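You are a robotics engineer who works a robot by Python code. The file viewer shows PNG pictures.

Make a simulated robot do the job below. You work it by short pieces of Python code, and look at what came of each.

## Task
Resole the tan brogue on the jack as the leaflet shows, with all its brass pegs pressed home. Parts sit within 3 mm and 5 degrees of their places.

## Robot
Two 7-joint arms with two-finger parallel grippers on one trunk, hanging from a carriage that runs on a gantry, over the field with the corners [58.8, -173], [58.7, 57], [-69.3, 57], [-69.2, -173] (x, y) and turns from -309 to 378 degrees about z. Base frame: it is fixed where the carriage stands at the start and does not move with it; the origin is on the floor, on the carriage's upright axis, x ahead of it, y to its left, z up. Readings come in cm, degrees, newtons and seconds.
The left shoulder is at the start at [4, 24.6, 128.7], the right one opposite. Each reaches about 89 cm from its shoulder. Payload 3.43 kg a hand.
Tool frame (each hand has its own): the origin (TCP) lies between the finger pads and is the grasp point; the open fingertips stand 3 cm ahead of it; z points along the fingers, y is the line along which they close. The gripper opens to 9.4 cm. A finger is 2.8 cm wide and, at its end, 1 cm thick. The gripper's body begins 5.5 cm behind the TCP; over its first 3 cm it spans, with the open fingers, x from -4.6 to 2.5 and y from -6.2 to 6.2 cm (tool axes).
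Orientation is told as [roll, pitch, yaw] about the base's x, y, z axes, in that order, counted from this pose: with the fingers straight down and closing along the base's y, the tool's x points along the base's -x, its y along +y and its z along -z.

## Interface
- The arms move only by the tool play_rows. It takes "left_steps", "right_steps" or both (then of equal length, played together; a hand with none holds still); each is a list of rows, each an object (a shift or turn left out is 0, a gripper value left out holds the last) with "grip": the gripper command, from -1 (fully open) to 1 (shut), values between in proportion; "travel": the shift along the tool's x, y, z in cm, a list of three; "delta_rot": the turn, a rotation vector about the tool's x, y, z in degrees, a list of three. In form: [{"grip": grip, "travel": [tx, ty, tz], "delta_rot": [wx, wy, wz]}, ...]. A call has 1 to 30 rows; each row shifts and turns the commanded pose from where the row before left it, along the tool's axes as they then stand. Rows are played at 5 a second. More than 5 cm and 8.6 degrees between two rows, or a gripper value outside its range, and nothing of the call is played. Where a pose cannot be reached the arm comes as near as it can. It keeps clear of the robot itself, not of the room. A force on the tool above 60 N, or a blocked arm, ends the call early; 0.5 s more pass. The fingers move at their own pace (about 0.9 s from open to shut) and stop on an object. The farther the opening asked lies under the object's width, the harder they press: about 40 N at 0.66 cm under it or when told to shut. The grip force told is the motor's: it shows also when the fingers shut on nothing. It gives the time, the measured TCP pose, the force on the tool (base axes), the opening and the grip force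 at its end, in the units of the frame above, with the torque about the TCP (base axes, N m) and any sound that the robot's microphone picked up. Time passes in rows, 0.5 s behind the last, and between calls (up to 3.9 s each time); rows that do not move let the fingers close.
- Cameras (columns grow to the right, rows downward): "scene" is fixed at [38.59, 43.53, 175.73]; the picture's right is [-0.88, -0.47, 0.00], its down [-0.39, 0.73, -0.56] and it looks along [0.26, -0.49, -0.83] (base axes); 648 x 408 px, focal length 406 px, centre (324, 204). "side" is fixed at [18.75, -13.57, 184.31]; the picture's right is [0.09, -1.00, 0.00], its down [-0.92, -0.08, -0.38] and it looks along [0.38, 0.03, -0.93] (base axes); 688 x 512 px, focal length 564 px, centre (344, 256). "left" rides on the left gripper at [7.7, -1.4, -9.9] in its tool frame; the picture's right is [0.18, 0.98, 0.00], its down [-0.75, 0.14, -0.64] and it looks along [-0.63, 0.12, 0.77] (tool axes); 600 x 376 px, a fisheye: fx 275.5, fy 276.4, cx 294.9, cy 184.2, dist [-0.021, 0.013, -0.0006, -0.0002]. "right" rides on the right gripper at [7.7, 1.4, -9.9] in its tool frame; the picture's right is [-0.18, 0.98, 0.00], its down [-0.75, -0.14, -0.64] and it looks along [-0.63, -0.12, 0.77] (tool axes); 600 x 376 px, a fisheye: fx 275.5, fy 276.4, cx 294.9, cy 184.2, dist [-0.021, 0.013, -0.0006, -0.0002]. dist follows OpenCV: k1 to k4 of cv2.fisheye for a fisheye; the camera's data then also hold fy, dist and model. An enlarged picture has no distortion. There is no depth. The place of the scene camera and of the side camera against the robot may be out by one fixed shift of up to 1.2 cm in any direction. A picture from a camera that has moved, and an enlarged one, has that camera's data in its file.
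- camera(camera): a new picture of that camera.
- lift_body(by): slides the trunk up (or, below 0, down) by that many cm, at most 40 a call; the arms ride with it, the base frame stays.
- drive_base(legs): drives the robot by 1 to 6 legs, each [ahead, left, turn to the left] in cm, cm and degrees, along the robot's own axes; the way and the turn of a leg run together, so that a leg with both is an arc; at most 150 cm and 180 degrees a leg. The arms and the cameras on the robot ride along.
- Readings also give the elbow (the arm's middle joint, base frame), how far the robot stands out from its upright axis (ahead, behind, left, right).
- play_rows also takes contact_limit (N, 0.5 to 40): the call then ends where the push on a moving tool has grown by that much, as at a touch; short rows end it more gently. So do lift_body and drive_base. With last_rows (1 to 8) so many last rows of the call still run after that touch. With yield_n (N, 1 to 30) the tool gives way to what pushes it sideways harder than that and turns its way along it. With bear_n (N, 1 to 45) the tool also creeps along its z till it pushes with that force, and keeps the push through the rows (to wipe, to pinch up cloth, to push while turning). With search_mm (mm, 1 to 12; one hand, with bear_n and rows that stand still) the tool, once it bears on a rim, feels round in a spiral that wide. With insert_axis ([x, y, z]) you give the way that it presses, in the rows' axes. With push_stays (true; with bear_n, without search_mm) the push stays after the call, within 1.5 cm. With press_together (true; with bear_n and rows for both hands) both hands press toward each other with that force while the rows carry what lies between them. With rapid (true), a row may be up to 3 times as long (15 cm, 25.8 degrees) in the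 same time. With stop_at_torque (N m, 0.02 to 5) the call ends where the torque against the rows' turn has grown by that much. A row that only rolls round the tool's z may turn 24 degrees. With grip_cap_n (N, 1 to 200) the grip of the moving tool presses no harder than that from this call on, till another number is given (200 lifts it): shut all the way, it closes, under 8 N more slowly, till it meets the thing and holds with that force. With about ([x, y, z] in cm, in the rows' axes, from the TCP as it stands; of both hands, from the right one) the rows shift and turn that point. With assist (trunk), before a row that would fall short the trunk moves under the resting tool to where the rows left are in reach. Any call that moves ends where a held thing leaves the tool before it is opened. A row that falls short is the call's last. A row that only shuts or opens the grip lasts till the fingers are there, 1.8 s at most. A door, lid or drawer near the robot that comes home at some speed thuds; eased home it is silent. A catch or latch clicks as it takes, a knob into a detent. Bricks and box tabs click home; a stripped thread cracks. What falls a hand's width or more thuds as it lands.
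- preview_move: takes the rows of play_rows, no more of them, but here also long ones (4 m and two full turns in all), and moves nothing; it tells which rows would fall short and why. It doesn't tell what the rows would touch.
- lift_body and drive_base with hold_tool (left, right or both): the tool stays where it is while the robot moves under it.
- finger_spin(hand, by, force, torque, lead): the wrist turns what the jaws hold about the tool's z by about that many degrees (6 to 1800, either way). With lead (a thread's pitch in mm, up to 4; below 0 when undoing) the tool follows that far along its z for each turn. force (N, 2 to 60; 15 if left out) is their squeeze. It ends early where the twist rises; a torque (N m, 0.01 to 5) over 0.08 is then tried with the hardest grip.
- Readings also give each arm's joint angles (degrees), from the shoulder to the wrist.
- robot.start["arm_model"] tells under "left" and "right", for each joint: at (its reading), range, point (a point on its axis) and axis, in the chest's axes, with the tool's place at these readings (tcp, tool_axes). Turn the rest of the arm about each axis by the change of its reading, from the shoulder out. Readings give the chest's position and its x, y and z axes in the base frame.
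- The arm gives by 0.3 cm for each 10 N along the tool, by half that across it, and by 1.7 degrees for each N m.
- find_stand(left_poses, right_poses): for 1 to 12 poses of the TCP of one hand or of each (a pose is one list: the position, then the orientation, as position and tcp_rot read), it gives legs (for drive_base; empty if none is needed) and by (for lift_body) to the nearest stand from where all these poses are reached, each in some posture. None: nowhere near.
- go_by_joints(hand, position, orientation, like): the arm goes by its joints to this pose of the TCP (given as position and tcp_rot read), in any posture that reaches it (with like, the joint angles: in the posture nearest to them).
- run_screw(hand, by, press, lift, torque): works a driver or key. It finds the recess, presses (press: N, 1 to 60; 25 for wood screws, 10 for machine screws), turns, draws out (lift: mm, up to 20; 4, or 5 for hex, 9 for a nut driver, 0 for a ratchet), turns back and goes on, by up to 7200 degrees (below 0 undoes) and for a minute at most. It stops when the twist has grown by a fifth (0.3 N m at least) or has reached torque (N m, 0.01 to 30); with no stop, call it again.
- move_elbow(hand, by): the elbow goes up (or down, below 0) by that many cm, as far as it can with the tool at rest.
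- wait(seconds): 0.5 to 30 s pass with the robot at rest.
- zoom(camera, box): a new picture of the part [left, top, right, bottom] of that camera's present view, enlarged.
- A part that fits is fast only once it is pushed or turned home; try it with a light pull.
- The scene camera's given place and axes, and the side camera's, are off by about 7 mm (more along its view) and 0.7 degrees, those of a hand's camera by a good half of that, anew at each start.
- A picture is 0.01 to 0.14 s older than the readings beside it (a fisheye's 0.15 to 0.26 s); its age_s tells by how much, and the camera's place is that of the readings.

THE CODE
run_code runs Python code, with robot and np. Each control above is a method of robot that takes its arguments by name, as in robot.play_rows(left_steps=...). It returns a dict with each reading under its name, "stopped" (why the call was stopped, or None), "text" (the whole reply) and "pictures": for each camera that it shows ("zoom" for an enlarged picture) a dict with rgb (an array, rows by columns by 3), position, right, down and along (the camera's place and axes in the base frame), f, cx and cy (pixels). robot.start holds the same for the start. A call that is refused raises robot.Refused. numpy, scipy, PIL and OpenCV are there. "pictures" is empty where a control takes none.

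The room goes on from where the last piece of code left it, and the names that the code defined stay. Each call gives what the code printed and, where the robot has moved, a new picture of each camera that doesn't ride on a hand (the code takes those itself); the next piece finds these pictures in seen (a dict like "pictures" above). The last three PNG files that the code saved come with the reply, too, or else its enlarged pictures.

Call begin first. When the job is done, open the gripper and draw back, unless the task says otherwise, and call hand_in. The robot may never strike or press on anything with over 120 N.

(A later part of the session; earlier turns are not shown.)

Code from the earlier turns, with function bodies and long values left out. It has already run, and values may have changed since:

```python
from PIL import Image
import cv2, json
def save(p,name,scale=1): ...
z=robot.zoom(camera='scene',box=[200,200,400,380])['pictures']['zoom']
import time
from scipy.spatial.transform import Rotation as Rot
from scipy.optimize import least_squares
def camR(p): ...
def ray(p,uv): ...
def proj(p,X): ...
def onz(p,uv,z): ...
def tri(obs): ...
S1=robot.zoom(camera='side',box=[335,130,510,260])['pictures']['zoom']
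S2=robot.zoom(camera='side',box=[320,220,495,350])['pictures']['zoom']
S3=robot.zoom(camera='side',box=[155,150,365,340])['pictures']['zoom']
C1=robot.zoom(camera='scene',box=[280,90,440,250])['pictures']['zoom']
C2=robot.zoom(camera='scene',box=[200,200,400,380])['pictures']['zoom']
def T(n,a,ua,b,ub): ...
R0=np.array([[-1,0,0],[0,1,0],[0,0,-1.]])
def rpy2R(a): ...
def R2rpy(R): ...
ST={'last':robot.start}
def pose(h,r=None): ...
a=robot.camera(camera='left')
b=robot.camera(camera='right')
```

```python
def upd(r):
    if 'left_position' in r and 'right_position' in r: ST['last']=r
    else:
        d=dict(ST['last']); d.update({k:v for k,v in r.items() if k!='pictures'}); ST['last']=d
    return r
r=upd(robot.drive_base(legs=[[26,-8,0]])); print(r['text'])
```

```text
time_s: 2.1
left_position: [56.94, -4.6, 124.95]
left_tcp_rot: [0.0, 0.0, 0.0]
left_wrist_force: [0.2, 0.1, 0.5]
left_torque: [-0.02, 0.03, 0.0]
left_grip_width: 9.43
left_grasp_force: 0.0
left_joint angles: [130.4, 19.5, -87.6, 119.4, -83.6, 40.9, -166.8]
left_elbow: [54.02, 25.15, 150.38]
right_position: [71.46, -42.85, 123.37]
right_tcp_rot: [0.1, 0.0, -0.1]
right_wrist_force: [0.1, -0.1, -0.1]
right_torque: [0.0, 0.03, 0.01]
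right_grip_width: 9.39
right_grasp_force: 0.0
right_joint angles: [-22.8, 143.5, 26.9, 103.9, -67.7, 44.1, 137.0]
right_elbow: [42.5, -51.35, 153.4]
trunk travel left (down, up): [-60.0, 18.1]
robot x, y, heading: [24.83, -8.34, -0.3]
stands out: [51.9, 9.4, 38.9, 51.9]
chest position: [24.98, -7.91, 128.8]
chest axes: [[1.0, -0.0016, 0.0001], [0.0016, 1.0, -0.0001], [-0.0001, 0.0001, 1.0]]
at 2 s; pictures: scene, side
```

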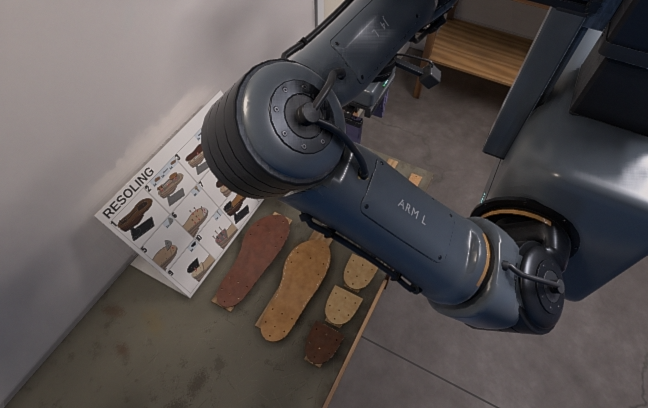

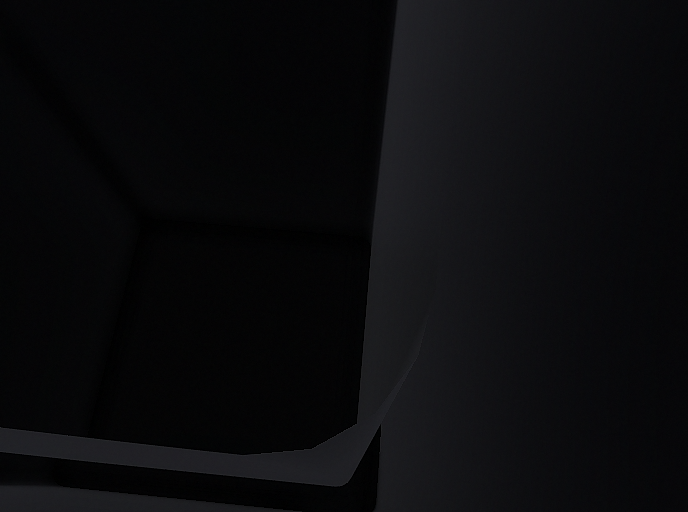

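```python
CMD={h:pose(h) for h in('left','right')}
GRIP={'left':-1.0,'right':-1.0}
def mkrows(p0,Ra,p1,Rb,step=2.0,rstep=6.0,n=None,ease=True):
    p0=np.array(p0,float);p1=np.array(p1,float)
    rv=Rot.from_matrix(Ra.T@Rb).as_rotvec(); ang=np.degrees(np.linalg.norm(rv)); d=np.linalg.norm(p1-p0)
    if n is None: n=int(max(1,np.ceil(d/step-1e-9),np.ceil(ang/rstep-1e-9)))
    w=np.ones(n)
    if ease and n>=4: w=np.r_[0.5,np.ones(n-1),0.5]
    s=np.r_[0,np.cumsum(w)/w.sum()]
    rows=[]
    for i in range(len(w)):
        Ri=Ra@Rot.from_rotvec(rv*s[i]).as_matrix(); ds=s[i+1]-s[i]
        rows.append({'travel':[float(x) for x in Ri.T@(p1-p0)*ds],'delta_rot':[float(x) for x in np.degrees(rv)*ds]})
    return rows
def brief(h,r=None):
    r=r or ST['last']
    print(h,'pos',r[h+'_position'],'rot',r[h+'_tcp_rot'],'F',r[h+'_wrist_force'],'T',r[h+'_torque'],'w',r[h+'_grip_width'],'gf',r[h+'_grasp_force'],'q',r[h+'_joint angles'],'stop',r.get('stopped'))
KNOWN=('time_s','left_','right_','trunk travel','robot x','stands out','chest ')
def extra(r):
    return [l for l in r['text'].split('\n') if not l.startswith(KNOWN)]
def play(h,rows,**kw):
    r=upd(robot.play_rows(**{h+'_steps':rows},**kw))
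    e=extra(r)
    if e: print('  >>',e)
    return r
def asR(R):
    R=np.array(R,float); return R if R.shape==(3,3) else rpy2R(R)
def preview(h,p,R=None):
    p0,Ra=CMD[h]; Rb=Ra if R is None else asR(R)
    rows=mkrows(p0,Ra,p,Rb,step=40,rstep=40,ease=False)
    return robot.preview_move(**{h+'_steps':rows})
def goto(h,p,R=None,step=2.5,rstep=6.0,verbose=True,hold=0,**kw):
    p0,Ra=CMD[h]; Rb=Ra if R is None else asR(R); p=np.array(p,float)
    rows=mkrows(p0,Ra,p,Rb,step,rstep)+[{'travel':[0,0,0]}]*hold
    for i in range(0,len(rows),30):
        r=play(h,rows[i:i+30],**kw)
        if r.get('stopped'):
            CMD[h]=pose(h); 
            if verbose: brief(h)
            return r
    CMD[h]=(p,Rb)
    pm,Rm=pose(h); e=np.linalg.norm(pm-p); ea=np.degrees(Rot.from_matrix(Rm.T@Rb).magnitude())
    if e>0.35 or ea>1.2: print('  !! off target',pm-p,round(ea,2))
    if verbose: brief(h)
    return r
print(preview('left',[56,22,120],[0,0,20])['text'])
print(preview('right',[66,-25,112],[0,0,0])['text'])
```

```text
left hand would fall short: row 1 (row 1: joint 1, 7 at its end (1 is at the shoulder); short by 4.5 cm and 3.0 degrees; the last pose is in reach with the trunk moved by -10.0 cm; with assist the robot looks for a place from which the rows are in reach)
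every row is in reach
at 2 s; pictures: scene, side
```

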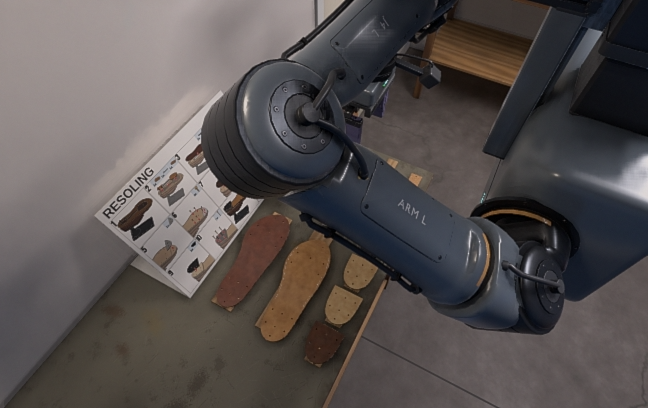

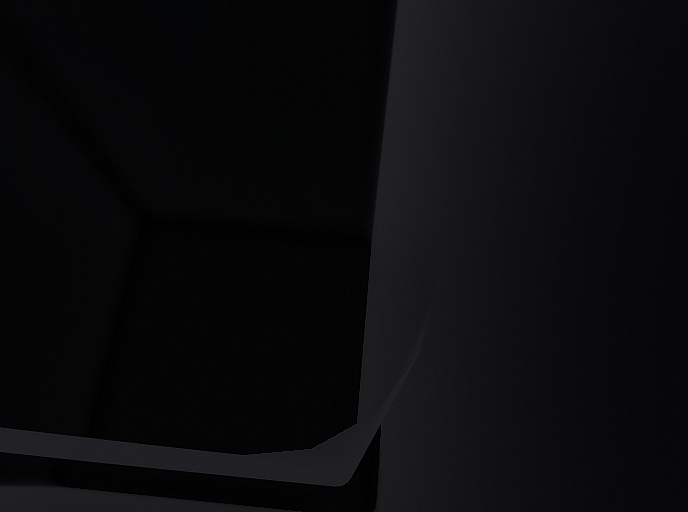

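```python
AM=robot.start['arm_model']
def fk(h,q,chest=None,full=False):
    m=AM[h]; R=np.eye(3); t=np.zeros(3); pts=[]
    for i in range(7):
        a=np.array(m['axis'][i]); a=a/np.linalg.norm(a); p=np.array(m['point'][i]); 
        pts.append(R@p+t)
        Ri=Rot.from_rotvec(a*np.radians(q[i]-m['at'][i])).as_matrix(); ti=p-Ri@p
        t=R@ti+t; R=R@Ri
    p=R@np.array(m['tcp'])+t; Rt=R@np.array(m['tool_axes']).T
    if chest is None: chest=(np.array(ST['last']['chest position']),np.array(ST['last']['chest axes']).T)
    c,Rc=chest
    if full: return Rc@p+c,Rc@Rt,[Rc@x+c for x in pts]
    return Rc@p+c,Rc@Rt
def mkchest(x,y,z,hd): return np.array([x,y,z],float),Rot.from_euler('z',hd,degrees=True).as_matrix()
def ik(h,p,R,q0=None,chest=None,n=1,seed=0):
    R=asR(R); rg=np.array(AM[h]['range']); lo,hi=rg[:,0],rg[:,1]; mid=(lo+hi)/2; half=(hi-lo)/2
    rs=np.random.RandomState(seed); out=[]
    for k in range(n):
        qi=np.clip(np.array(q0,float),lo+.1,hi-.1) if (q0 is not None and k==0) else lo+(hi-lo)*(0.1+0.8*rs.rand(7))
        def f(q):
            pp,RR=fk(h,q,chest); return np.r_[pp-p,30*Rot.from_matrix(RR@R.T).as_rotvec(),0.15*((q-mid)/half)**3]
        s=least_squares(f,qi,bounds=(lo,hi),max_nfev=80)
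        e=np.linalg.norm(f(s.x)[:6]); mg=np.min(np.minimum(s.x-lo,hi-s.x))
        if e<0.1 and not any(np.abs(o[0]-s.x).max()<8 for o in out): out.append((s.x,mg,fk(h,s.x,chest,True)[2][3]))
    return sorted(out,key=lambda o:-o[1])
for h in('left','right'): print(fk(h,ST['last'][h+'_joint angles'])[0],ST['last'][h+'_position'])
for h,p,a in [('right',[73,-23,99],[0,0,90]),('right',[73,-23,99],[0,0,0]),('right',[50,-25,83],[0,0,0]),('right',[62,10,83],[0,0,90]),('left',[62,10,83],[0,0,90]),('left',[73,-23,99],[0,0,-90]),('left',[60,25,112],[0,0,0])]:
    print(h,p,a)
    for o in ik(h,np.array(p),a,n=8): print('   ',o[0].round(0),round(o[1]),o[2].round(0))
```

```text
[ 56.899  -4.548 125.036] [56.94, -4.6, 124.95]
[ 71.327 -42.828 123.453] [71.46, -42.85, 123.37]
right [73, -23, 99] [0, 0, 90]
    [ 108.   27. -121.  103.  -65.   11.   74.] 19 [ 59. -46. 137.]
right [73, -23, 99] [0, 0, 0]
right [50, -25, 83] [0, 0, 0]
    [ -19.   23.  -34.  130.   34. -103.    7.] 12 [ 21. -44.  98.]
right [62, 10, 83] [0, 0, 90]
    [ 17. -20. -51.  72.   8. -99. -44.] 3 [ 40. -19. 100.]
left [62, 10, 83] [0, 0, 90]
    [  80.   37. -115.  111.  -63.  -18. -109.] 21 [ 57.  35. 123.]
    [  -5.   10.  -23.  114.   27. -107.   88.] 8 [29. 22. 95.]
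left [73, -23, 99] [0, 0, -90]
    [ 102.  -22. -118.   59.  -67.   26.   84.] 1 [ 59.   2. 134.]
left [60, 25, 112] [0, 0, 0]
    [156. -19. 147. 135.  33.  28. 171.] 0 [ 45.   7. 157.]
at 2 s; pictures: none, as the robot has not moved
```

```python
t0=time.time()
def best(h,p,a,ch):
    q0s={'right':[[108,27,-121,103,-65,11,0],[40,60,-40,90,-40,30,0]],'left':[[80,37,-115,111,-63,-18,0],[40,60,-40,90,-40,-30,0]]}[h]
    o=[]
    for q in q0s:
        for j7 in(-90,90):
            q=list(q); q[6]=j7; o+=ik(h,np.array(p,float),a,q0=q,chest=ch)
    o.sort(key=lambda x:-x[1]); return o[0] if o else None
P=[([73,-23,100],[0,0,y]) for y in(0,90,180,270)]+[([52,-25,83],[0,0,y]) for y in (0,90,180,270)]
for st in [(25,-8,128.8,0),(25,-8,145,0),(32,-8,145,0),(35,0,145,0),(35,10,145,0)]:
    ch=mkchest(*st); print(st)
    for p,a in P:
        b=best('right',p,a,ch); print('   ',p,a,None if b is None else (b[0].round(0),round(b[1])))
print(time.time()-t0)
```

```text
(25, -8, 128.8, 0)
    [73, -23, 100] [0, 0, 0] (array([ 107.,   28., -117.,  103.,  -69.,   10.,  163.]), 9)
    [73, -23, 100] [0, 0, 90] (array([ 110.,   27., -121.,  103.,  -65.,   12.,   74.]), 19)
    [73, -23, 100] [0, 0, 180] (array([ 110.,   27., -122.,  103.,  -64.,   12.,  -16.]), 20)
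    [73, -23, 100] [0, 0, 270] (array([ 110.,   27., -122.,  104.,  -64.,   12., -105.]), 20)
    [52, -25, 83] [0, 0, 0] (array([  68.,   41., -108.,  125.,  -72.,  -32.,  172.]), 0)
    [52, -25, 83] [0, 0, 90] (array([  76.,   38., -118.,  126.,  -65.,  -30.,   84.]), 18)
    [52, -25, 83] [0, 0, 180] (array([  76.,   38., -118.,  126.,  -65.,  -30.,   -6.]), 18)
    [52, -25, 83] [0, 0, 270] (array([  77.,   38., -118.,  126.,  -65.,  -29.,  -96.]), 18)
(25, -8, 145, 0)
    [73, -23, 100] [0, 0, 0] (array([  79.,   27., -107.,   87.,  -67.,   -9.,  150.]), 17)
    [73, -23, 100] [0, 0, 90] (array([  83.,   26., -113.,   88.,  -63.,   -6.,   62.]), 21)
    [73, -23, 100] [0, 0, 180] (array([  83.,   26., -114.,   88.,  -63.,   -6.,  -28.]), 21)
    [73, -23, 100] [0, 0, 270] (array([  84.,   25., -116.,   89.,  -62.,   -5., -117.]), 22)
    [52, -25, 83] [0, 0, 0] (array([ 14.,  36., -61.,  96., -59., -55., 117.]), 25)
    [52, -25, 83] [0, 0, 90] (array([ 30.,  39., -82.,  97., -56., -46.,  39.]), 28)
    [52, -25, 83] [0, 0, 180] (array([ 31.,  39., -84.,  97., -55., -46., -50.]), 29)
    [52, -25, 83] [0, 0, 270] (array([  44.,   37., -101.,   97.,  -50.,  -40., -131.]), 34)
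(32, -8, 145, 0)
    [73, -23, 100] [0, 0, 0] (array([  78.,   32., -108.,  103.,  -68.,  -15.,  159.]), 13)
    [73, -23, 100] [0, 0, 90] (array([  82.,   31., -115.,  103.,  -63.,  -13.,   71.]), 21)
    [73, -23, 100] [0, 0, 180] (array([  83.,   31., -115.,  103.,  -63.,  -13.,  -19.]), 21)
    [73, -23, 100] [0, 0, 270] (array([  83.,   30., -116.,  103.,  -63.,  -12., -108.]), 21)
    [52, -25, 83] [0, 0, 0] (array([-13.,  32., -38., 105., -45., -68.,  88.]), 39)
    [52, -25, 83] [0, 0, 90] (array([ 16.,  42., -75., 104., -50., -56.,  33.]), 34)
    [52, -25, 83] [0, 0, 180] (array([ 18.,  43., -77., 104., -50., -55., -56.]), 34)
    [52, -25, 83] [0, 0, 270] (array([  36.,   41., -101.,  105.,  -46.,  -49., -132.]), 38)
(35, 0, 145, 0)
    [73, -23, 100] [0, 0, 0] (array([  76.,   47., -107.,  111.,  -67.,  -19.,  151.]), 17)
    [73, -23, 100] [0, 0, 90] (array([  79.,   46., -112.,  111.,  -64.,  -17.,   63.]), 20)
    [73, -23, 100] [0, 0, 180] (array([  79.,   46., -112.,  111.,  -64.,  -17.,  -27.]), 20)
    [73, -23, 100] [0, 0, 270] (array([  80.,   46., -113.,  111.,  -64.,  -17., -117.]), 20)
    [52, -25, 83] [0, 0, 0] (array([ -7.,  52., -53., 109., -39., -54., 100.]), 35)
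    [52, -25, 83] [0, 0, 90] (array([  3.,  55., -66., 109., -38., -51.,  17.]), 35)
    [52, -25, 83] [0, 0, 180] (array([  5.,  55., -68., 109., -38., -51., -72.]), 35)
    [52, -25, 83] [0, 0, 270] (array([-38.,  19.,  -7., 110., -28., -67., 134.]), 28)
(35, 10, 145, 0)
    [73, -23, 100] [0, 0, 0] (array([  71.,   62., -101.,  109.,  -66.,  -17.,  134.]), 18)
    [73, -23, 100] [0, 0, 90] (array([  74.,   62., -104.,  109.,  -65.,  -17.,   45.]), 19)
    [73, -23, 100] [0, 0, 180] (array([  74.,   62., -104.,  109.,  -65.,  -17.,  -45.]), 19)
    [73, -23, 100] [0, 0, 270] (array([  76.,   61., -108.,  109.,  -64.,  -16., -134.]), 20)
    [52, -25, 83] [0, 0, 0] (array([ -4.,  66., -59., 107., -32., -39.,  98.]), 37)
    [52, -25, 83] [0, 0, 90] (array([  1.,  67., -65., 107., -31., -38.,  10.]), 37)
    [52, -25, 83] [0, 0, 180] (array([  3.,  67., -67., 107., -31., -38., -79.]), 37)
    [52, -25, 83] [0, 0, 270] (array([-38.,  13.,  15., 106., -47., -63., 129.]), 28)
10.133225679397583
at 2 s; pictures: none, as the robot has not moved
```

```python
r=upd(robot.lift_body(by=16)); print(extra(r)); brief('left'); brief('right'); print(r['chest position'])
def gbj(h,p,a,like=None):
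    kw={} if like is None else {'like':[float(x) for x in like]}
    r=upd(robot.go_by_joints(hand=h,position=[float(x) for x in p],orientation=[float(x) for x in a],**kw))
    CMD[h]=(np.array(p,float),rpy2R(a)) if not r.get('stopped') else pose(h)
    print(extra(r)); brief(h); return r
for h,p,a in[('left',[56,25,118],[0,0,180]),('right',[64,-35,118],[0,0,90])]:
    o=ik(h,np.array(p,float),a,n=8)
    for x in o: print(h,x[0].round(0),round(x[1]),x[2].round(0))
```

```text
[]
left pos [57.04, -4.71, 140.98] rot [0.0, 0.0, 0.0] F [0.1, 0.0, -0.1] T [-0.01, 0.0, -0.01] w 9.43 gf 0.0 q [130.4, 19.5, -87.5, 119.3, -83.7, 40.9, -166.9] stop None
right pos [71.49, -42.87, 139.36] rot [0.1, 0.0, -0.1] F [-0.6, 0.7, 0.1] T [0.03, 0.01, 0.03] w 9.39 gf 0.0 q [-22.8, 143.5, 27.0, 103.9, -67.8, 44.2, 136.9] stop None
[24.96, -8.04, 144.58]
left [-30. 124.  16. 140. -57.   5. -25.] 4 [ 41.  44. 160.]
left [ 119.   74. -122.  139.  -81.    2.  -27.] 3 [ 40.  48. 149.]
left [140. -17. 147. 141.  33.   8. -13.] 0 [ 52.   8. 168.]
right [ 117.   53. -124.  126.  -71.    7.   69.] 13 [ 50. -58. 153.]
right [-48. 136.  36. 127. -56.  11.  72.] 11 [ 50. -55. 160.]
at 5 s; pictures: scene, side
```

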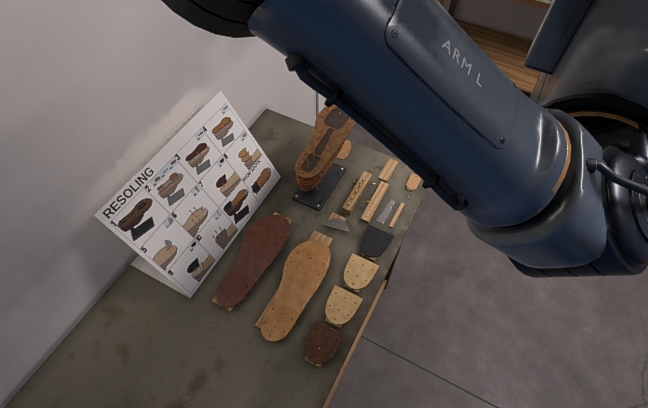

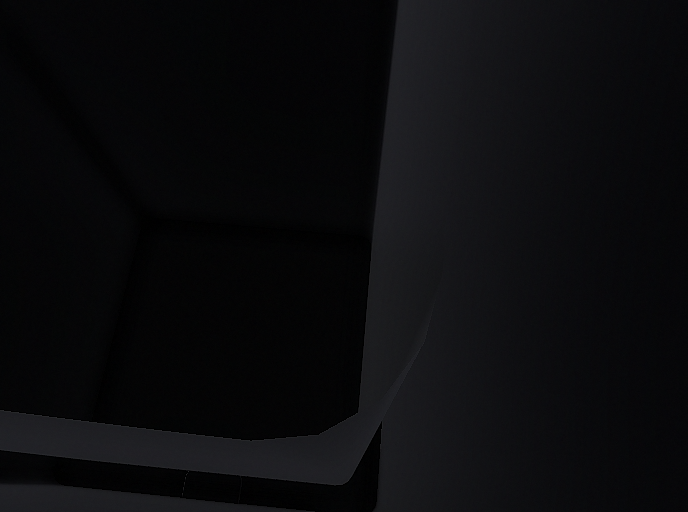

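```python
CMD={h:pose(h) for h in('left','right')}
for h,p,a in[('left',[63,20,112],[0,0,120]),('right',[68,-36,120],[0,0,90])]:
    o=ik(h,np.array(p,float),a,n=8)
    o=[x for x in o if x[0][2]<-60]
    print(h,o[0][0].round(0),round(o[0][1]),o[0][2].round(0))
    try: gbj(h,p,a,o[0][0])
    except robot.Refused as e: print('refused',e)
a=robot.camera(camera='right'); save(a['pictures']['right'],'a1.png',1.5)
```

```text
left [ 105.   56. -121.  124.  -70.   -3.  -85.] 14 [ 50.  43. 148.]
[]
left pos [63.02, 20.09, 112.0] rot [0.0, 0.0, 120.1] F [0.7, 0.6, -0.7] T [-0.01, 0.01, 0.01] w 9.43 gf 0.0 q [103.9, 56.8, -118.8, 124.2, -71.6, -3.2, -84.9] stop None
right [ 121.   50. -126.  118.  -71.   12.   63.] 13 [ 50. -57. 155.]
[]
right pos [68.1, -36.1, 120.08] rot [-0.1, -0.2, 89.8] F [-1.0, -0.3, -0.2] T [0.02, -0.03, -0.01] w 9.39 gf 0.2 q [117.4, 51.5, -121.6, 117.4, -73.9, 10.4, 62.7] stop None
at 13 s; pictures: scene, side, a1.png
```

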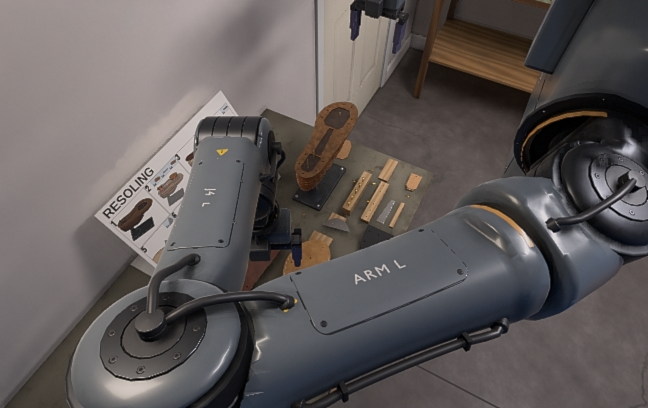

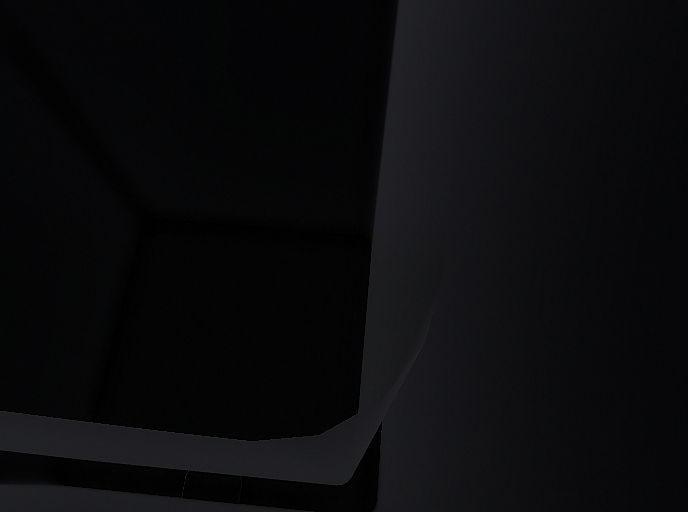

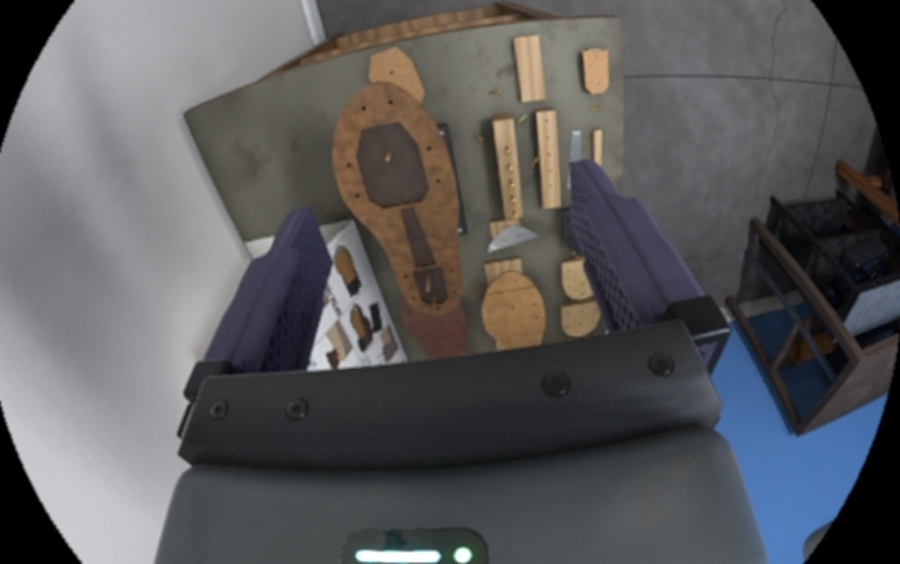

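```python
goto('right',[73,-24,108],[0,0,90])
z=robot.zoom(camera='right',box=[150,0,450,250]); print(z['text']); z=z['pictures']['zoom']; print({k:(v.tolist() if hasattr(v,'tolist') else v) for k,v in z.items() if k!='rgb'},z['rgb'].shape); save(z,'a0.png',2)
z=robot.zoom(camera='right',box=[240,20,340,83]); print(z['text']); z=z['pictures']['zoom']; print({k:(v.tolist() if hasattr(v,'tolist') else v) for k,v in z.items() if k!='rgb'},z['rgb'].shape); save(z,'a1.png',2)
a=robot.camera(camera='right')['pictures']['right']; print({k:(v.tolist() if hasattr(v,'tolist') else v) for k,v in a.items() if k!='rgb'}); save(a,'a2.png',1.5)
```

```text
>> ["right joints allow a turn about the tool's z of: [110.0, -250.0]"]
right pos [72.94, -24.15, 108.12] rot [0.0, -0.1, 89.8] F [-0.8, -1.1, 0.8] T [-0.05, 0.01, -0.03] w 9.39 gf 0.1 q [98.9, 27.6, -121.6, 98.8, -61.7, 3.8, 70.0] stop None
1.46 times; it has an f, cx and cy of its own
{'position': [71.35, -31.94, 118.02], 'right': [-0.9824, 0.187, 0.0002], 'down': [0.1434, 0.7524, 0.643], 'along': [0.1201, 0.6316, -0.7659], 'f': 401.2, 'cx': 286.5, 'cy': 430.1, 'age_s': 0.215} (600, 600, 3)
5.16 times; it has an f, cx and cy of its own
{'position': [71.35, -31.94, 118.02], 'right': [-0.9824, 0.187, 0.0002], 'down': [0.1434, 0.7524, 0.643], 'along': [0.1201, 0.6316, -0.7659], 'f': 1422.5, 'cx': 329.9, 'cy': 1065.9, 'age_s': 0.215} (600, 600, 3)
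{'position': [71.35, -31.94, 118.02], 'right': [-0.9824, 0.187, 0.0002], 'down': [0.1434, 0.7524, 0.643], 'along': [0.1201, 0.6316, -0.7659], 'f': 275.5, 'cx': 294.9, 'cy': 184.2, 'fy': 276.4, 'dist': [-0.021, 0.013, -0.0006, -0.0002], 'model': 'fisheye', 'age_s': 0.215}
at 15 s; pictures: scene, side, a0.png, a1.png, a2.png
```

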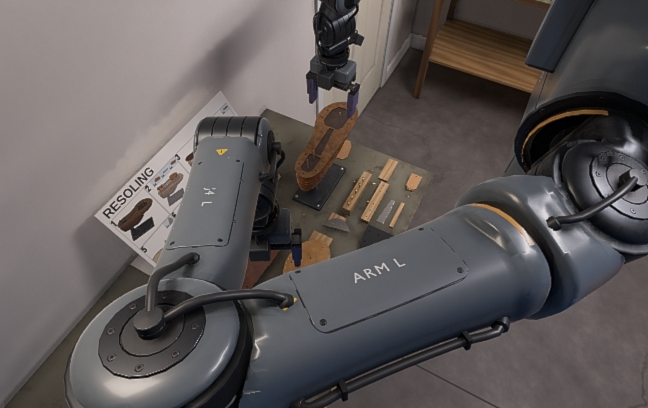

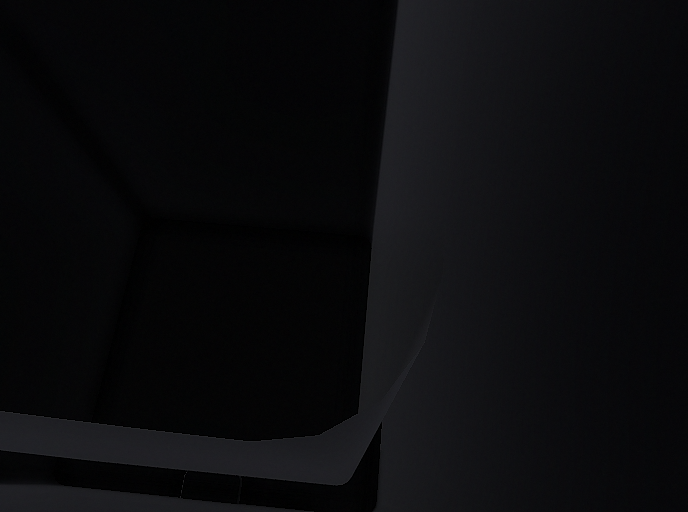

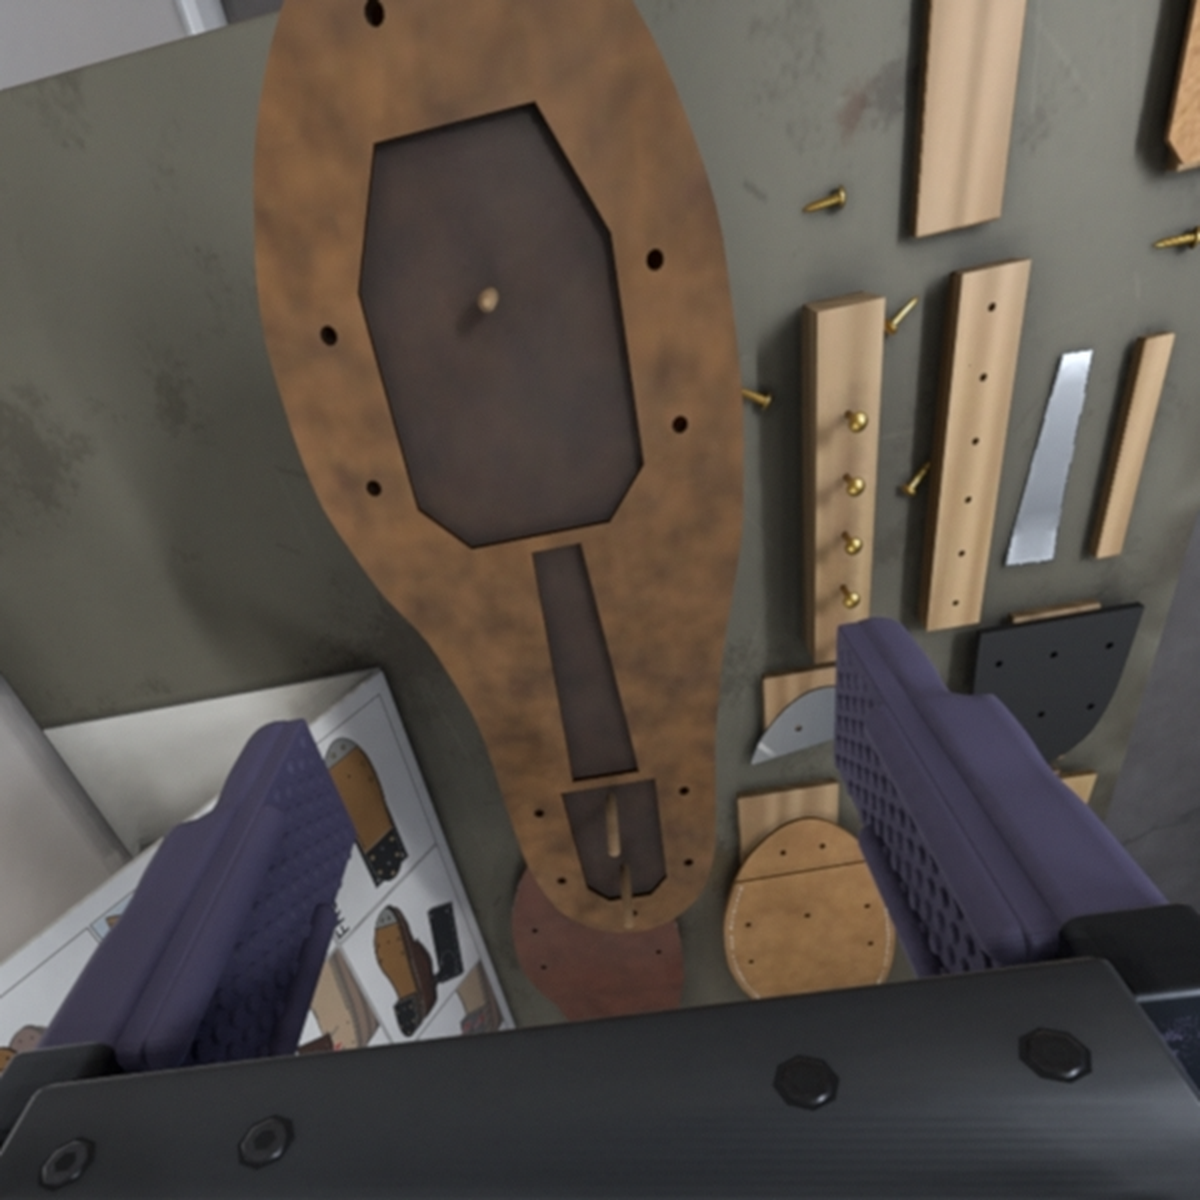

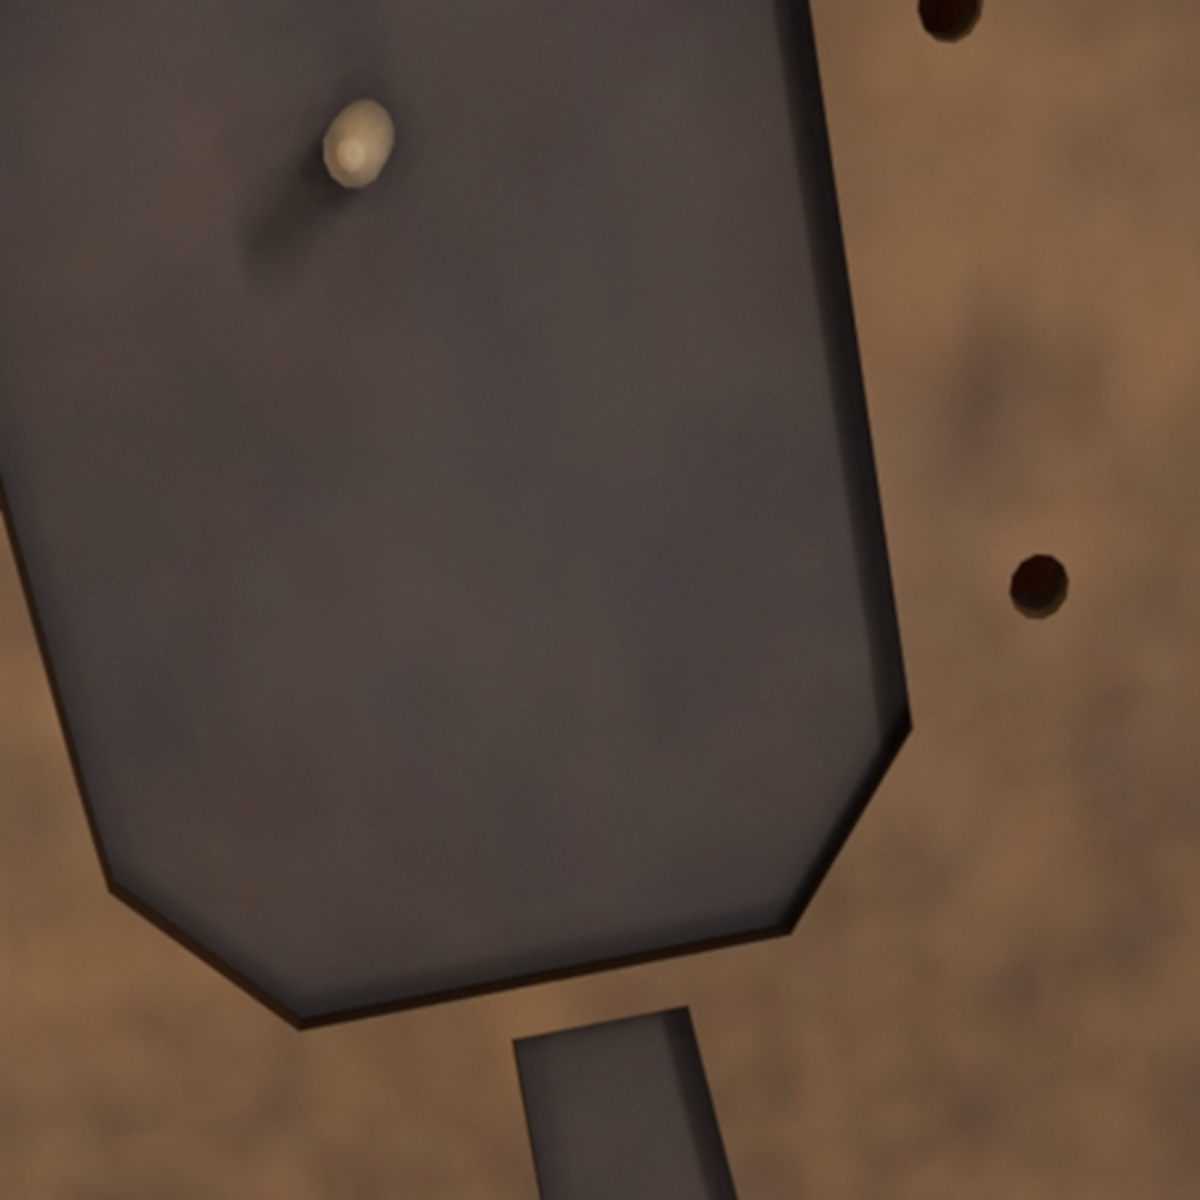

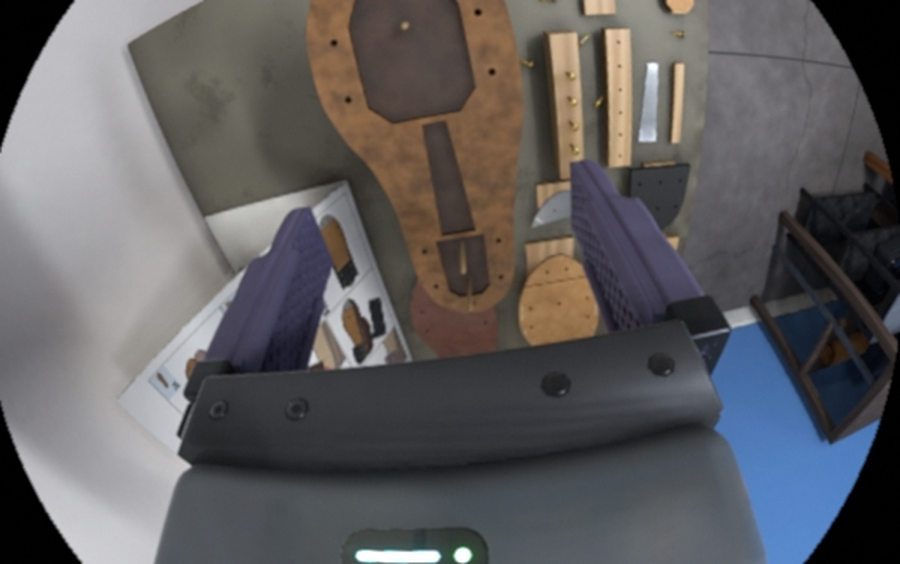

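```python
# nominal hand-eye from readings
def he_from(h,p,r=None):
    t,R=pose(h,r); return R.T@(np.array(p['position'])-t),R.T@camR(p)
HE0={'right':he_from('right',a)}
al=robot.camera(camera='left')['pictures']['left']; HE0['left']=he_from('left',al)
print(HE0)
FISH={k:a[k] for k in('f','fy','cx','cy','dist')}
HE={h:HE0[h] for h in HE0}
def campose(h,tp=None):
    t,R=tp if tp is not None else pose(h); c,Rc=HE[h]; return t+R@c,R@Rc
def mkcam(c,Rc,intr):
    d=dict(intr); d.update(position=c,right=Rc[:,0],down=Rc[:,1],along=Rc[:,2]); return d
def fish(h,tp=None): return mkcam(*campose(h,tp),FISH)
def zoom(h,box):
    z=robot.zoom(camera=h,box=[float(x) for x in box])['pictures']['zoom']
    d=mkcam(*campose(h),{k:z[k] for k in('f','cx','cy')}); d['rgb']=np.array(z['rgb']); d['raw']={k:z[k] for k in('position','right','down','along')}; d['tp']=pose(h); d['h']=h
    return d
def zat(h,X,size=80,uv=None):
    if uv is None: uv=proj(fish(h),X)[0]
    s=size/2; u=float(np.clip(uv[0],s,600-s)); v=float(np.clip(uv[1],s,376-s))
    return zoom(h,[round(u-s),round(v-s),round(u+s),round(v+s)])
def full(h):
    z=robot.camera(camera=h)['pictures'][h]; d=fish(h); d['rgb']=np.array(z['rgb']); d['tp']=pose(h); d['h']=h; return d
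shoe_px={'H0':(118,303),'H1f':(214,228),'H1n':(199,391),'H2f':(344,232),'H2n':(331,405),'S1f':(819,177),'S1n':(813,433),'S2f':(943,190),'S2n':(941,437),'Tf':(1119,302),'Tn':(1119,381)}
t0=time.time(); z=zoom('right',[150,0,450,250]); print('zoom time',time.time()-t0)
print(onz(z,np.array([(634,913),(562,881),(688,862),(539,813),(684,790),(374,488),(680,424),(329,335),(655,259),(374,12)])/2,95.5))
print(onz(S1,np.array(list(shoe_px.values()))/1.8,95.5))
```

```text
{'right': (array([ 7.778,  1.563, -9.914]), array([[-0.184, -0.754, -0.631],
       [ 0.983, -0.141, -0.118],
       [ 0.   , -0.642,  0.767]])), 'left': (array([ 7.8  , -1.512, -9.89 ]), array([[ 0.182, -0.754, -0.631],
       [ 0.983,  0.139,  0.117],
       [-0.   , -0.642,  0.767]]))}
zoom time 0.42393040657043457
[[ 73.057 -10.299  95.5  ]
 [ 75.476 -12.446  95.5  ]
 [ 70.75  -12.493  95.5  ]
 [ 75.645 -15.704  95.5  ]
 [ 70.574 -15.733  95.5  ]
 [ 77.64  -26.94   95.5  ]
 [ 69.556 -26.942  95.5  ]
 [ 77.516 -30.378  95.5  ]
 [ 69.767 -30.369  95.5  ]
 [ 74.655 -35.212  95.5  ]]
[[ 71.301 -10.185  95.5  ]
 [ 73.744 -12.463  95.5  ]
 [ 68.931 -12.45   95.5  ]
 [ 73.929 -15.812  95.5  ]
 [ 68.831 -15.81   95.5  ]
 [ 76.697 -27.986  95.5  ]
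 [ 69.13  -27.979  95.5  ]
 [ 76.594 -31.194  95.5  ]
 [ 69.308 -31.198  95.5  ]
 [ 73.652 -35.707  95.5  ]
 [ 71.334 -35.685  95.5  ]]
at 15 s; pictures: 038_zoom.png
```

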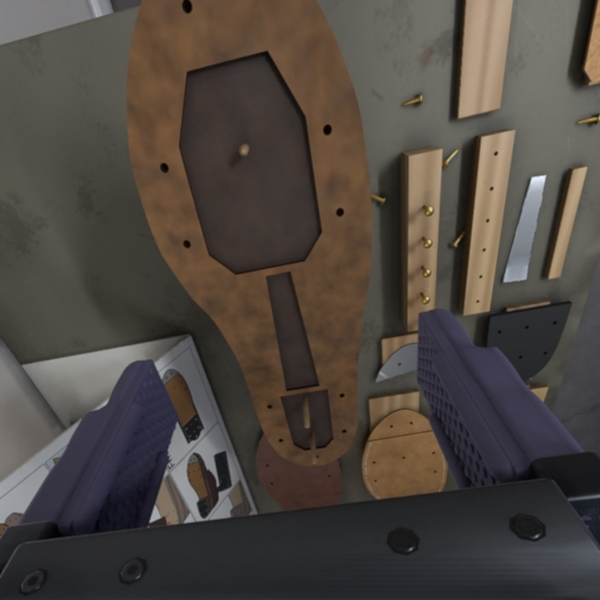

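```python
from scipy import ndimage as ndi
def basis(n):
    n=np.array(n,float); n/=np.linalg.norm(n); e1=np.array([1.,0,0])-n[0]*n
    if np.linalg.norm(e1)<0.3: e1=np.array([0,1.,0])-n[1]*n
    e1/=np.linalg.norm(e1); return e1,np.cross(n,e1),n
def sample(p,X):
    sh=X.shape[:-1]; uv=proj(p,X.reshape(-1,3)).reshape(sh+(2,)).astype(np.float32)
    H,W=p['rgb'].shape[:2]
    ok=(uv[...,0]>1)&(uv[...,0]<W-1)&(uv[...,1]>1)&(uv[...,1]<H-1)
    return cv2.remap(p['rgb'],uv[...,0]-PXO,uv[...,1]-PXO,cv2.INTER_LINEAR,borderMode=cv2.BORDER_CONSTANT).astype(float),ok
PXO=0.5   # pixel centres at +0.5 in the camera's coordinates
def rect(p,X,n=(0,0,1),half=0.9,res=0.01,e=None):
    e1,e2,n=basis(n) if e is None else e; g=np.arange(-half,half+res/2,res); A,B=np.meshgrid(g,g)
    I,ok=sample(p,np.array(X)+A[...,None]*e1+B[...,None]*e2); return I,ok,g,e1,e2
def hole(p,X,n=(0,0,1),rad=0.16,search=0.5,dbg=None):
    res=0.01; I,ok,g,e1,e2=rect(p,X,n,search+rad*2.2,res)
    if ok.mean()<0.4: return None
    L=np.log(I+12); L=cv2.GaussianBlur(L,(0,0),0.8); G=L.mean(2)
    k=int(rad*1.7/res); yy,xx=np.mgrid[-k:k+1,-k:k+1]; rr=np.hypot(xx,yy)*res
    ki=(rr<rad*0.95)*1.; ko=((rr>rad*1.15)&(rr<rad*1.65))*1.; ki/=ki.sum(); ko/=ko.sum()
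    f=lambda A,K:cv2.filter2D(A,-1,K)
    mo=f(L,ko); vo=(f(L*L,ko)-mo**2).sum(2); di=(f(L*L,ki)-2*mo*f(L,ki)+mo**2).sum(2)
    sc=np.sqrt(np.maximum(di,0))-1.5*np.sqrt(np.maximum(vo,0))
    A,B=np.meshgrid(g,g); sc[(np.hypot(A,B)>search)|(f(ok*1.,ko)<0.999)]=-9
    j,i=np.unravel_index(np.argmax(sc),sc.shape); s0=sc[j,i]
    if s0<0.05: return None
    c=np.array([i,j],float); r0=rad/res
    for it in range(2):
        th=np.linspace(0,2*np.pi,60,endpoint=False); rs=np.arange(r0*0.45,r0*1.6,0.25)
        xs=c[0]+np.cos(th)[:,None]*rs; ys=c[1]+np.sin(th)[:,None]*rs
        Ib=cv2.GaussianBlur(I,(0,0),0.8)
        Pp=cv2.remap(Ib.astype(np.float32),xs.astype(np.float32),ys.astype(np.float32),cv2.INTER_LINEAR)
        bg=Pp[:,rs>r0*1.35].mean(1,keepdims=True); D=np.linalg.norm(Pp-bg,axis=2); pts=[]; ws=[]
        for a_ in range(len(th)):
            lev=D[a_,(rs>r0*0.6)&(rs<r0*1.1)].max()
            if lev<8: continue
            ii=np.where(D[a_]>lev/2)[0][-1]
            if ii>=len(rs)-1: continue
            r_=rs[ii]+0.25*(D[a_,ii]-lev/2)/max(D[a_,ii]-D[a_,ii+1],1e-6)
            pts.append(c+r_*np.array([np.cos(th[a_]),np.sin(th[a_])]))
        if len(pts)<25: return None
        pts=np.array(pts)
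        s=least_squares(lambda x:np.hypot(*(pts-x[:2]).T)-x[2],[*c,r0],loss='cauchy',f_scale=0.7)
        c=s.x[:2]; r0=s.x[2]; q=np.median(np.abs(s.fun))*res
        if not(0.6*rad<r0*res<1.5*rad): return None
    Xc=np.array(X)+(g[0]+c[0]*res)*e1+(g[0]+c[1]*res)*e2
    if dbg is not None:
        J=np.ascontiguousarray(np.clip(I*1.4,0,255).astype(np.uint8)); cv2.circle(J,(int(c[0]*16),int(c[1]*16)),int(r0*16*1.25),(0,255,0),1,cv2.LINE_AA,4); dbg.append(cv2.resize(J,(150,150)))
    return dict(X=Xc,uv=proj(p,Xc)[0],r=r0*res,q=q,s=s0)
def montage(L,name,cols=8):
    if not L: return
    h,w=L[0].shape[:2]; cols=min(cols,len(L)); n=(len(L)+cols-1)//cols; M=np.zeros((n*h,cols*w,3),np.uint8)
    for i,x in enumerate(L): M[i//cols*h:i//cols*h+h,i%cols*w:i%cols*w+w]=x
    Image.fromarray(M).save(name)
zs=lambda y:94.9+(-10.6-y)*0.07
LM={}
for k,uv in zip(['H0','H1f','H1n','H2f','H2n','S1f','S1n','S2f','S2n','Tf'],np.array([(634,913),(562,881),(688,862),(539,813),(684,790),(374,488),(680,424),(329,335),(655,259),(374,12)])/2):
    y=onz(z,uv,95.5)[0,1]; LM[k]=onz(z,uv,zs(y))[0]
LM['Tn']=LM['Tf']-[2.35,0,0]
NS=np.array([0,0.07,1.])
def inview(h,X,m=6):
    u,v=proj(fish(h),X)[0]; return m<u<600-m and m<v<225 
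def observe(h,names,n=None,search=0.5,rad=0.16,dbg=None,size=100,LMd=None):
    LMd=LMd or LM; out={}; zs_=[]
    for k in names:
        X=LMd[k]
        if not inview(h,X): continue
        zz=None
        for c in zs_:
            uv=proj(c,X)[0]; mg=c['f']*(search+0.45)/np.linalg.norm(X-c['position'])
            if mg<uv[0]<600-mg and mg<uv[1]<600-mg: zz=c;break
        if zz is None:
            uv=proj(fish(h),X)[0]
            near=[proj(fish(h),LMd[j])[0] for j in names if j not in out and inview(h,LMd[j])]
            near=np.array([u for u in near if np.abs(u-uv).max()<size*0.55])
            cen=(near.min(0)+near.max(0))/2; cen=np.clip(cen,uv-size*0.27,uv+size*0.27)
            zz=zat(h,X,size,uv=cen); zs_.append(zz)
        d=hole(zz,X,(NS if n is None else n),rad,search,dbg)
        if d is not None:
            d['dc']=np.array([(d['uv'][0]-zz['cx'])/zz['f'],(d['uv'][1]-zz['cy'])/zz['f'],1.]); d['dc']/=np.linalg.norm(d['dc']); out[k]=d
    return out
SH=list(shoe_px)
dbg=[]; t0=time.time(); o=observe('right',SH,dbg=dbg); print(time.time()-t0)
for k,d in o.items(): print(k,d['X'],round(d['r'],3),round(d['q'],4),round(d['s'],2))
montage(dbg,'a0.png')
```

```text
4.417776584625244
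H0 [73.135 -9.7   94.879] 0.167 0.0118 1.33
H1f [ 75.577 -12.056  95.03 ] 0.187 0.0018 2.04
H1n [ 70.721 -12.072  95.031] 0.186 0.0025 2.04
H2f [ 75.694 -15.523  95.257] 0.187 0.0025 1.88
H2n [ 70.571 -15.534  95.257] 0.186 0.0022 2.17
S1f [ 77.494 -27.053  96.043] 0.198 0.0025 1.54
S1n [ 69.607 -27.061  96.044] 0.196 0.0017 1.63
S2f [ 77.311 -30.421  96.284] 0.195 0.0019 1.75
S2n [ 69.83  -30.417  96.283] 0.194 0.0011 1.84
at 15 s; pictures: a0.png
```

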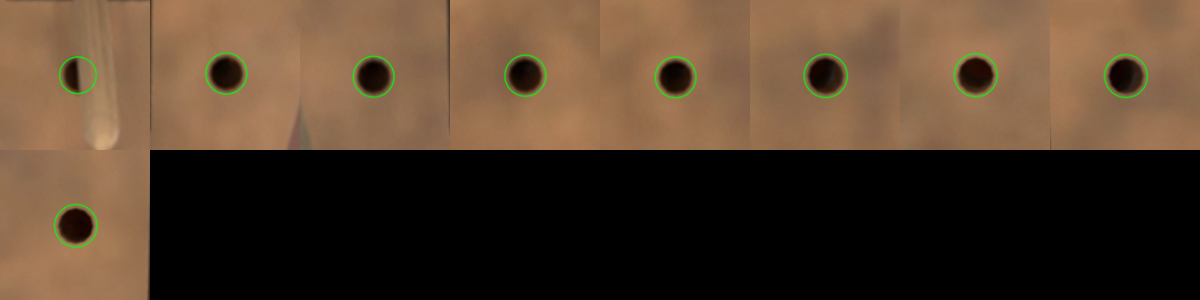

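```python
for k,d in o.items(): LM[k]=d['X']
def extra(r):
    return [l for l in r['text'].split('\n') if not l.startswith(KNOWN) and 'joints allow a turn' not in l]
def Ry(yaw,tx=0,ty=0):
    # vertical tool at yaw, then turned about its own x and y (deg)
    return rpy2R([0,0,yaw])@Rot.from_rotvec(np.radians([tx,ty,0])).as_matrix()
def lookpose(h,X,R,d,uv=(295,110)):
    c,Rc=HE[h]; dr=ray(mkcam(np.zeros(3),R@Rc,FISH),uv)[0]; return np.array(X)-d*dr-R@c
def lowest(p,R):
    pts=[(x,y,3) for x in(-1.4,1.4) for y in(-5.7,5.7)]+[(x,y,-5.5) for x in(-4.6,2.5) for y in(-6.2,6.2)]+[(10,0,-8)]
    return min((p+R@np.array(q))[2] for q in pts)
def reach(h,p,R):
    t=preview(h,p,R)['text']; return (t.strip()=='every row is in reach'),t
VIEWS=[]
def calview(h,X,R,d,names,zmin=101,n=None):
    p=lookpose(h,X,R,d)
    while lowest(p,R)<zmin: d+=0.5; p=lookpose(h,X,R,d)
    ok,t=reach(h,p,R)
    if not ok: print('skip',t); return
    goto(h,p,R,verbose=False,hold=1)
    o=observe(h,names,rad=0.19,search=0.6,n=n); o={k:v for k,v in o.items() if v['q']<0.006}
    VIEWS.append(dict(h=h,tp=pose(h),cmd=CMD[h],obs=o,q=ST['last'][h+'_joint angles'])); print(p.round(1),'read-cmd',(pose(h)[0]-p).round(2),len(o),list(o))
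cen=np.array([73.1,-24,95.8])
for yaw,tx,ty,d,dy in[(90,0,0,25,-2),(90,0,-20,24,0),(90,15,15,22,-3),(50,0,0,23,0),(15,0,0,23,3),(15,-15,-15,24,-3),(130,0,0,23,0),(180,0,0,23,4),(180,0,-15,23,-4),(225,0,0,24,3),(270,0,0,24,4),(270,12,-12,24,2)]:
    calview('right',cen+[0,dy,0],Ry(yaw,tx,ty),d,SH)
save(full('right'),'a0.png')
```

```text
!! off target [-0.305 -0.242  0.086] 0.3
[ 72.8 -28.4 108.6] read-cmd [-0.3  -0.24  0.09] 10 ['H1f', 'H1n', 'H2f', 'H2n', 'S1f', 'S1n', 'S2f', 'S2n', 'Tf', 'Tn']
[ 72.8 -30.  106.3] read-cmd [-0.11 -0.13  0.07] 9 ['H0', 'H1f', 'H1n', 'H2f', 'H2n', 'S1f', 'S1n', 'S2f', 'S2n']
[ 70.2 -25.7 106. ] read-cmd [-0.02  0.06 -0.08] 6 ['H2f', 'S1f', 'S1n', 'S2f', 'S2n', 'Tn']
[ 71.9 -25.1 106.8] read-cmd [-0.03 -0.21 -0.02] 7 ['H1f', 'H2f', 'S1f', 'S1n', 'S2f', 'S2n', 'Tn']
[ 71.5 -21.2 106.8] read-cmd [-0.06  0.08  0.02] 7 ['H0', 'H1n', 'H2f', 'H2n', 'S1f', 'S1n', 'S2n']
[ 69.  -30.9 106.5] read-cmd [-0.14  0.08  0.15] 7 ['H0', 'H1n', 'H2n', 'S1f', 'S1n', 'S2f', 'S2n']
[ 74.  -25.3 106.8] read-cmd [-0.02 -0.08 -0.  ] 8 ['H0', 'H1n', 'H2f', 'H2n', 'S1f', 'S1n', 'S2f', 'S2n']
[ 74.7 -20.2 106.8] read-cmd [ 0.04 -0.01 -0.01] 7 ['H0', 'H1f', 'H1n', 'H2f', 'H2n', 'S1f', 'S2f']
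[ 77.5 -28.2 106. ] read-cmd [ 0.11 -0.3   0.02] 7 ['H0', 'H1f', 'H1n', 'H2f', 'H2n', 'S2f', 'S2n']
[ 74.7 -19.8 107.7] read-cmd [ 0.2  -0.11 -0.1 ] 7 ['H0', 'H1f', 'H1n', 'H2f', 'H2n', 'S1n', 'S2n']
[ 73.4 -18.  107.7] read-cmd [ 0.11 -0.09  0.04] 5 ['H1f', 'H1n', 'H2f', 'H2n', 'S2f']
[ 75.8 -17.6 106.7] read-cmd [-0.06 -0.11  0.08] 2 ['H2f', 'H2n']
at 39 s; pictures: scene, side, a0.png
```

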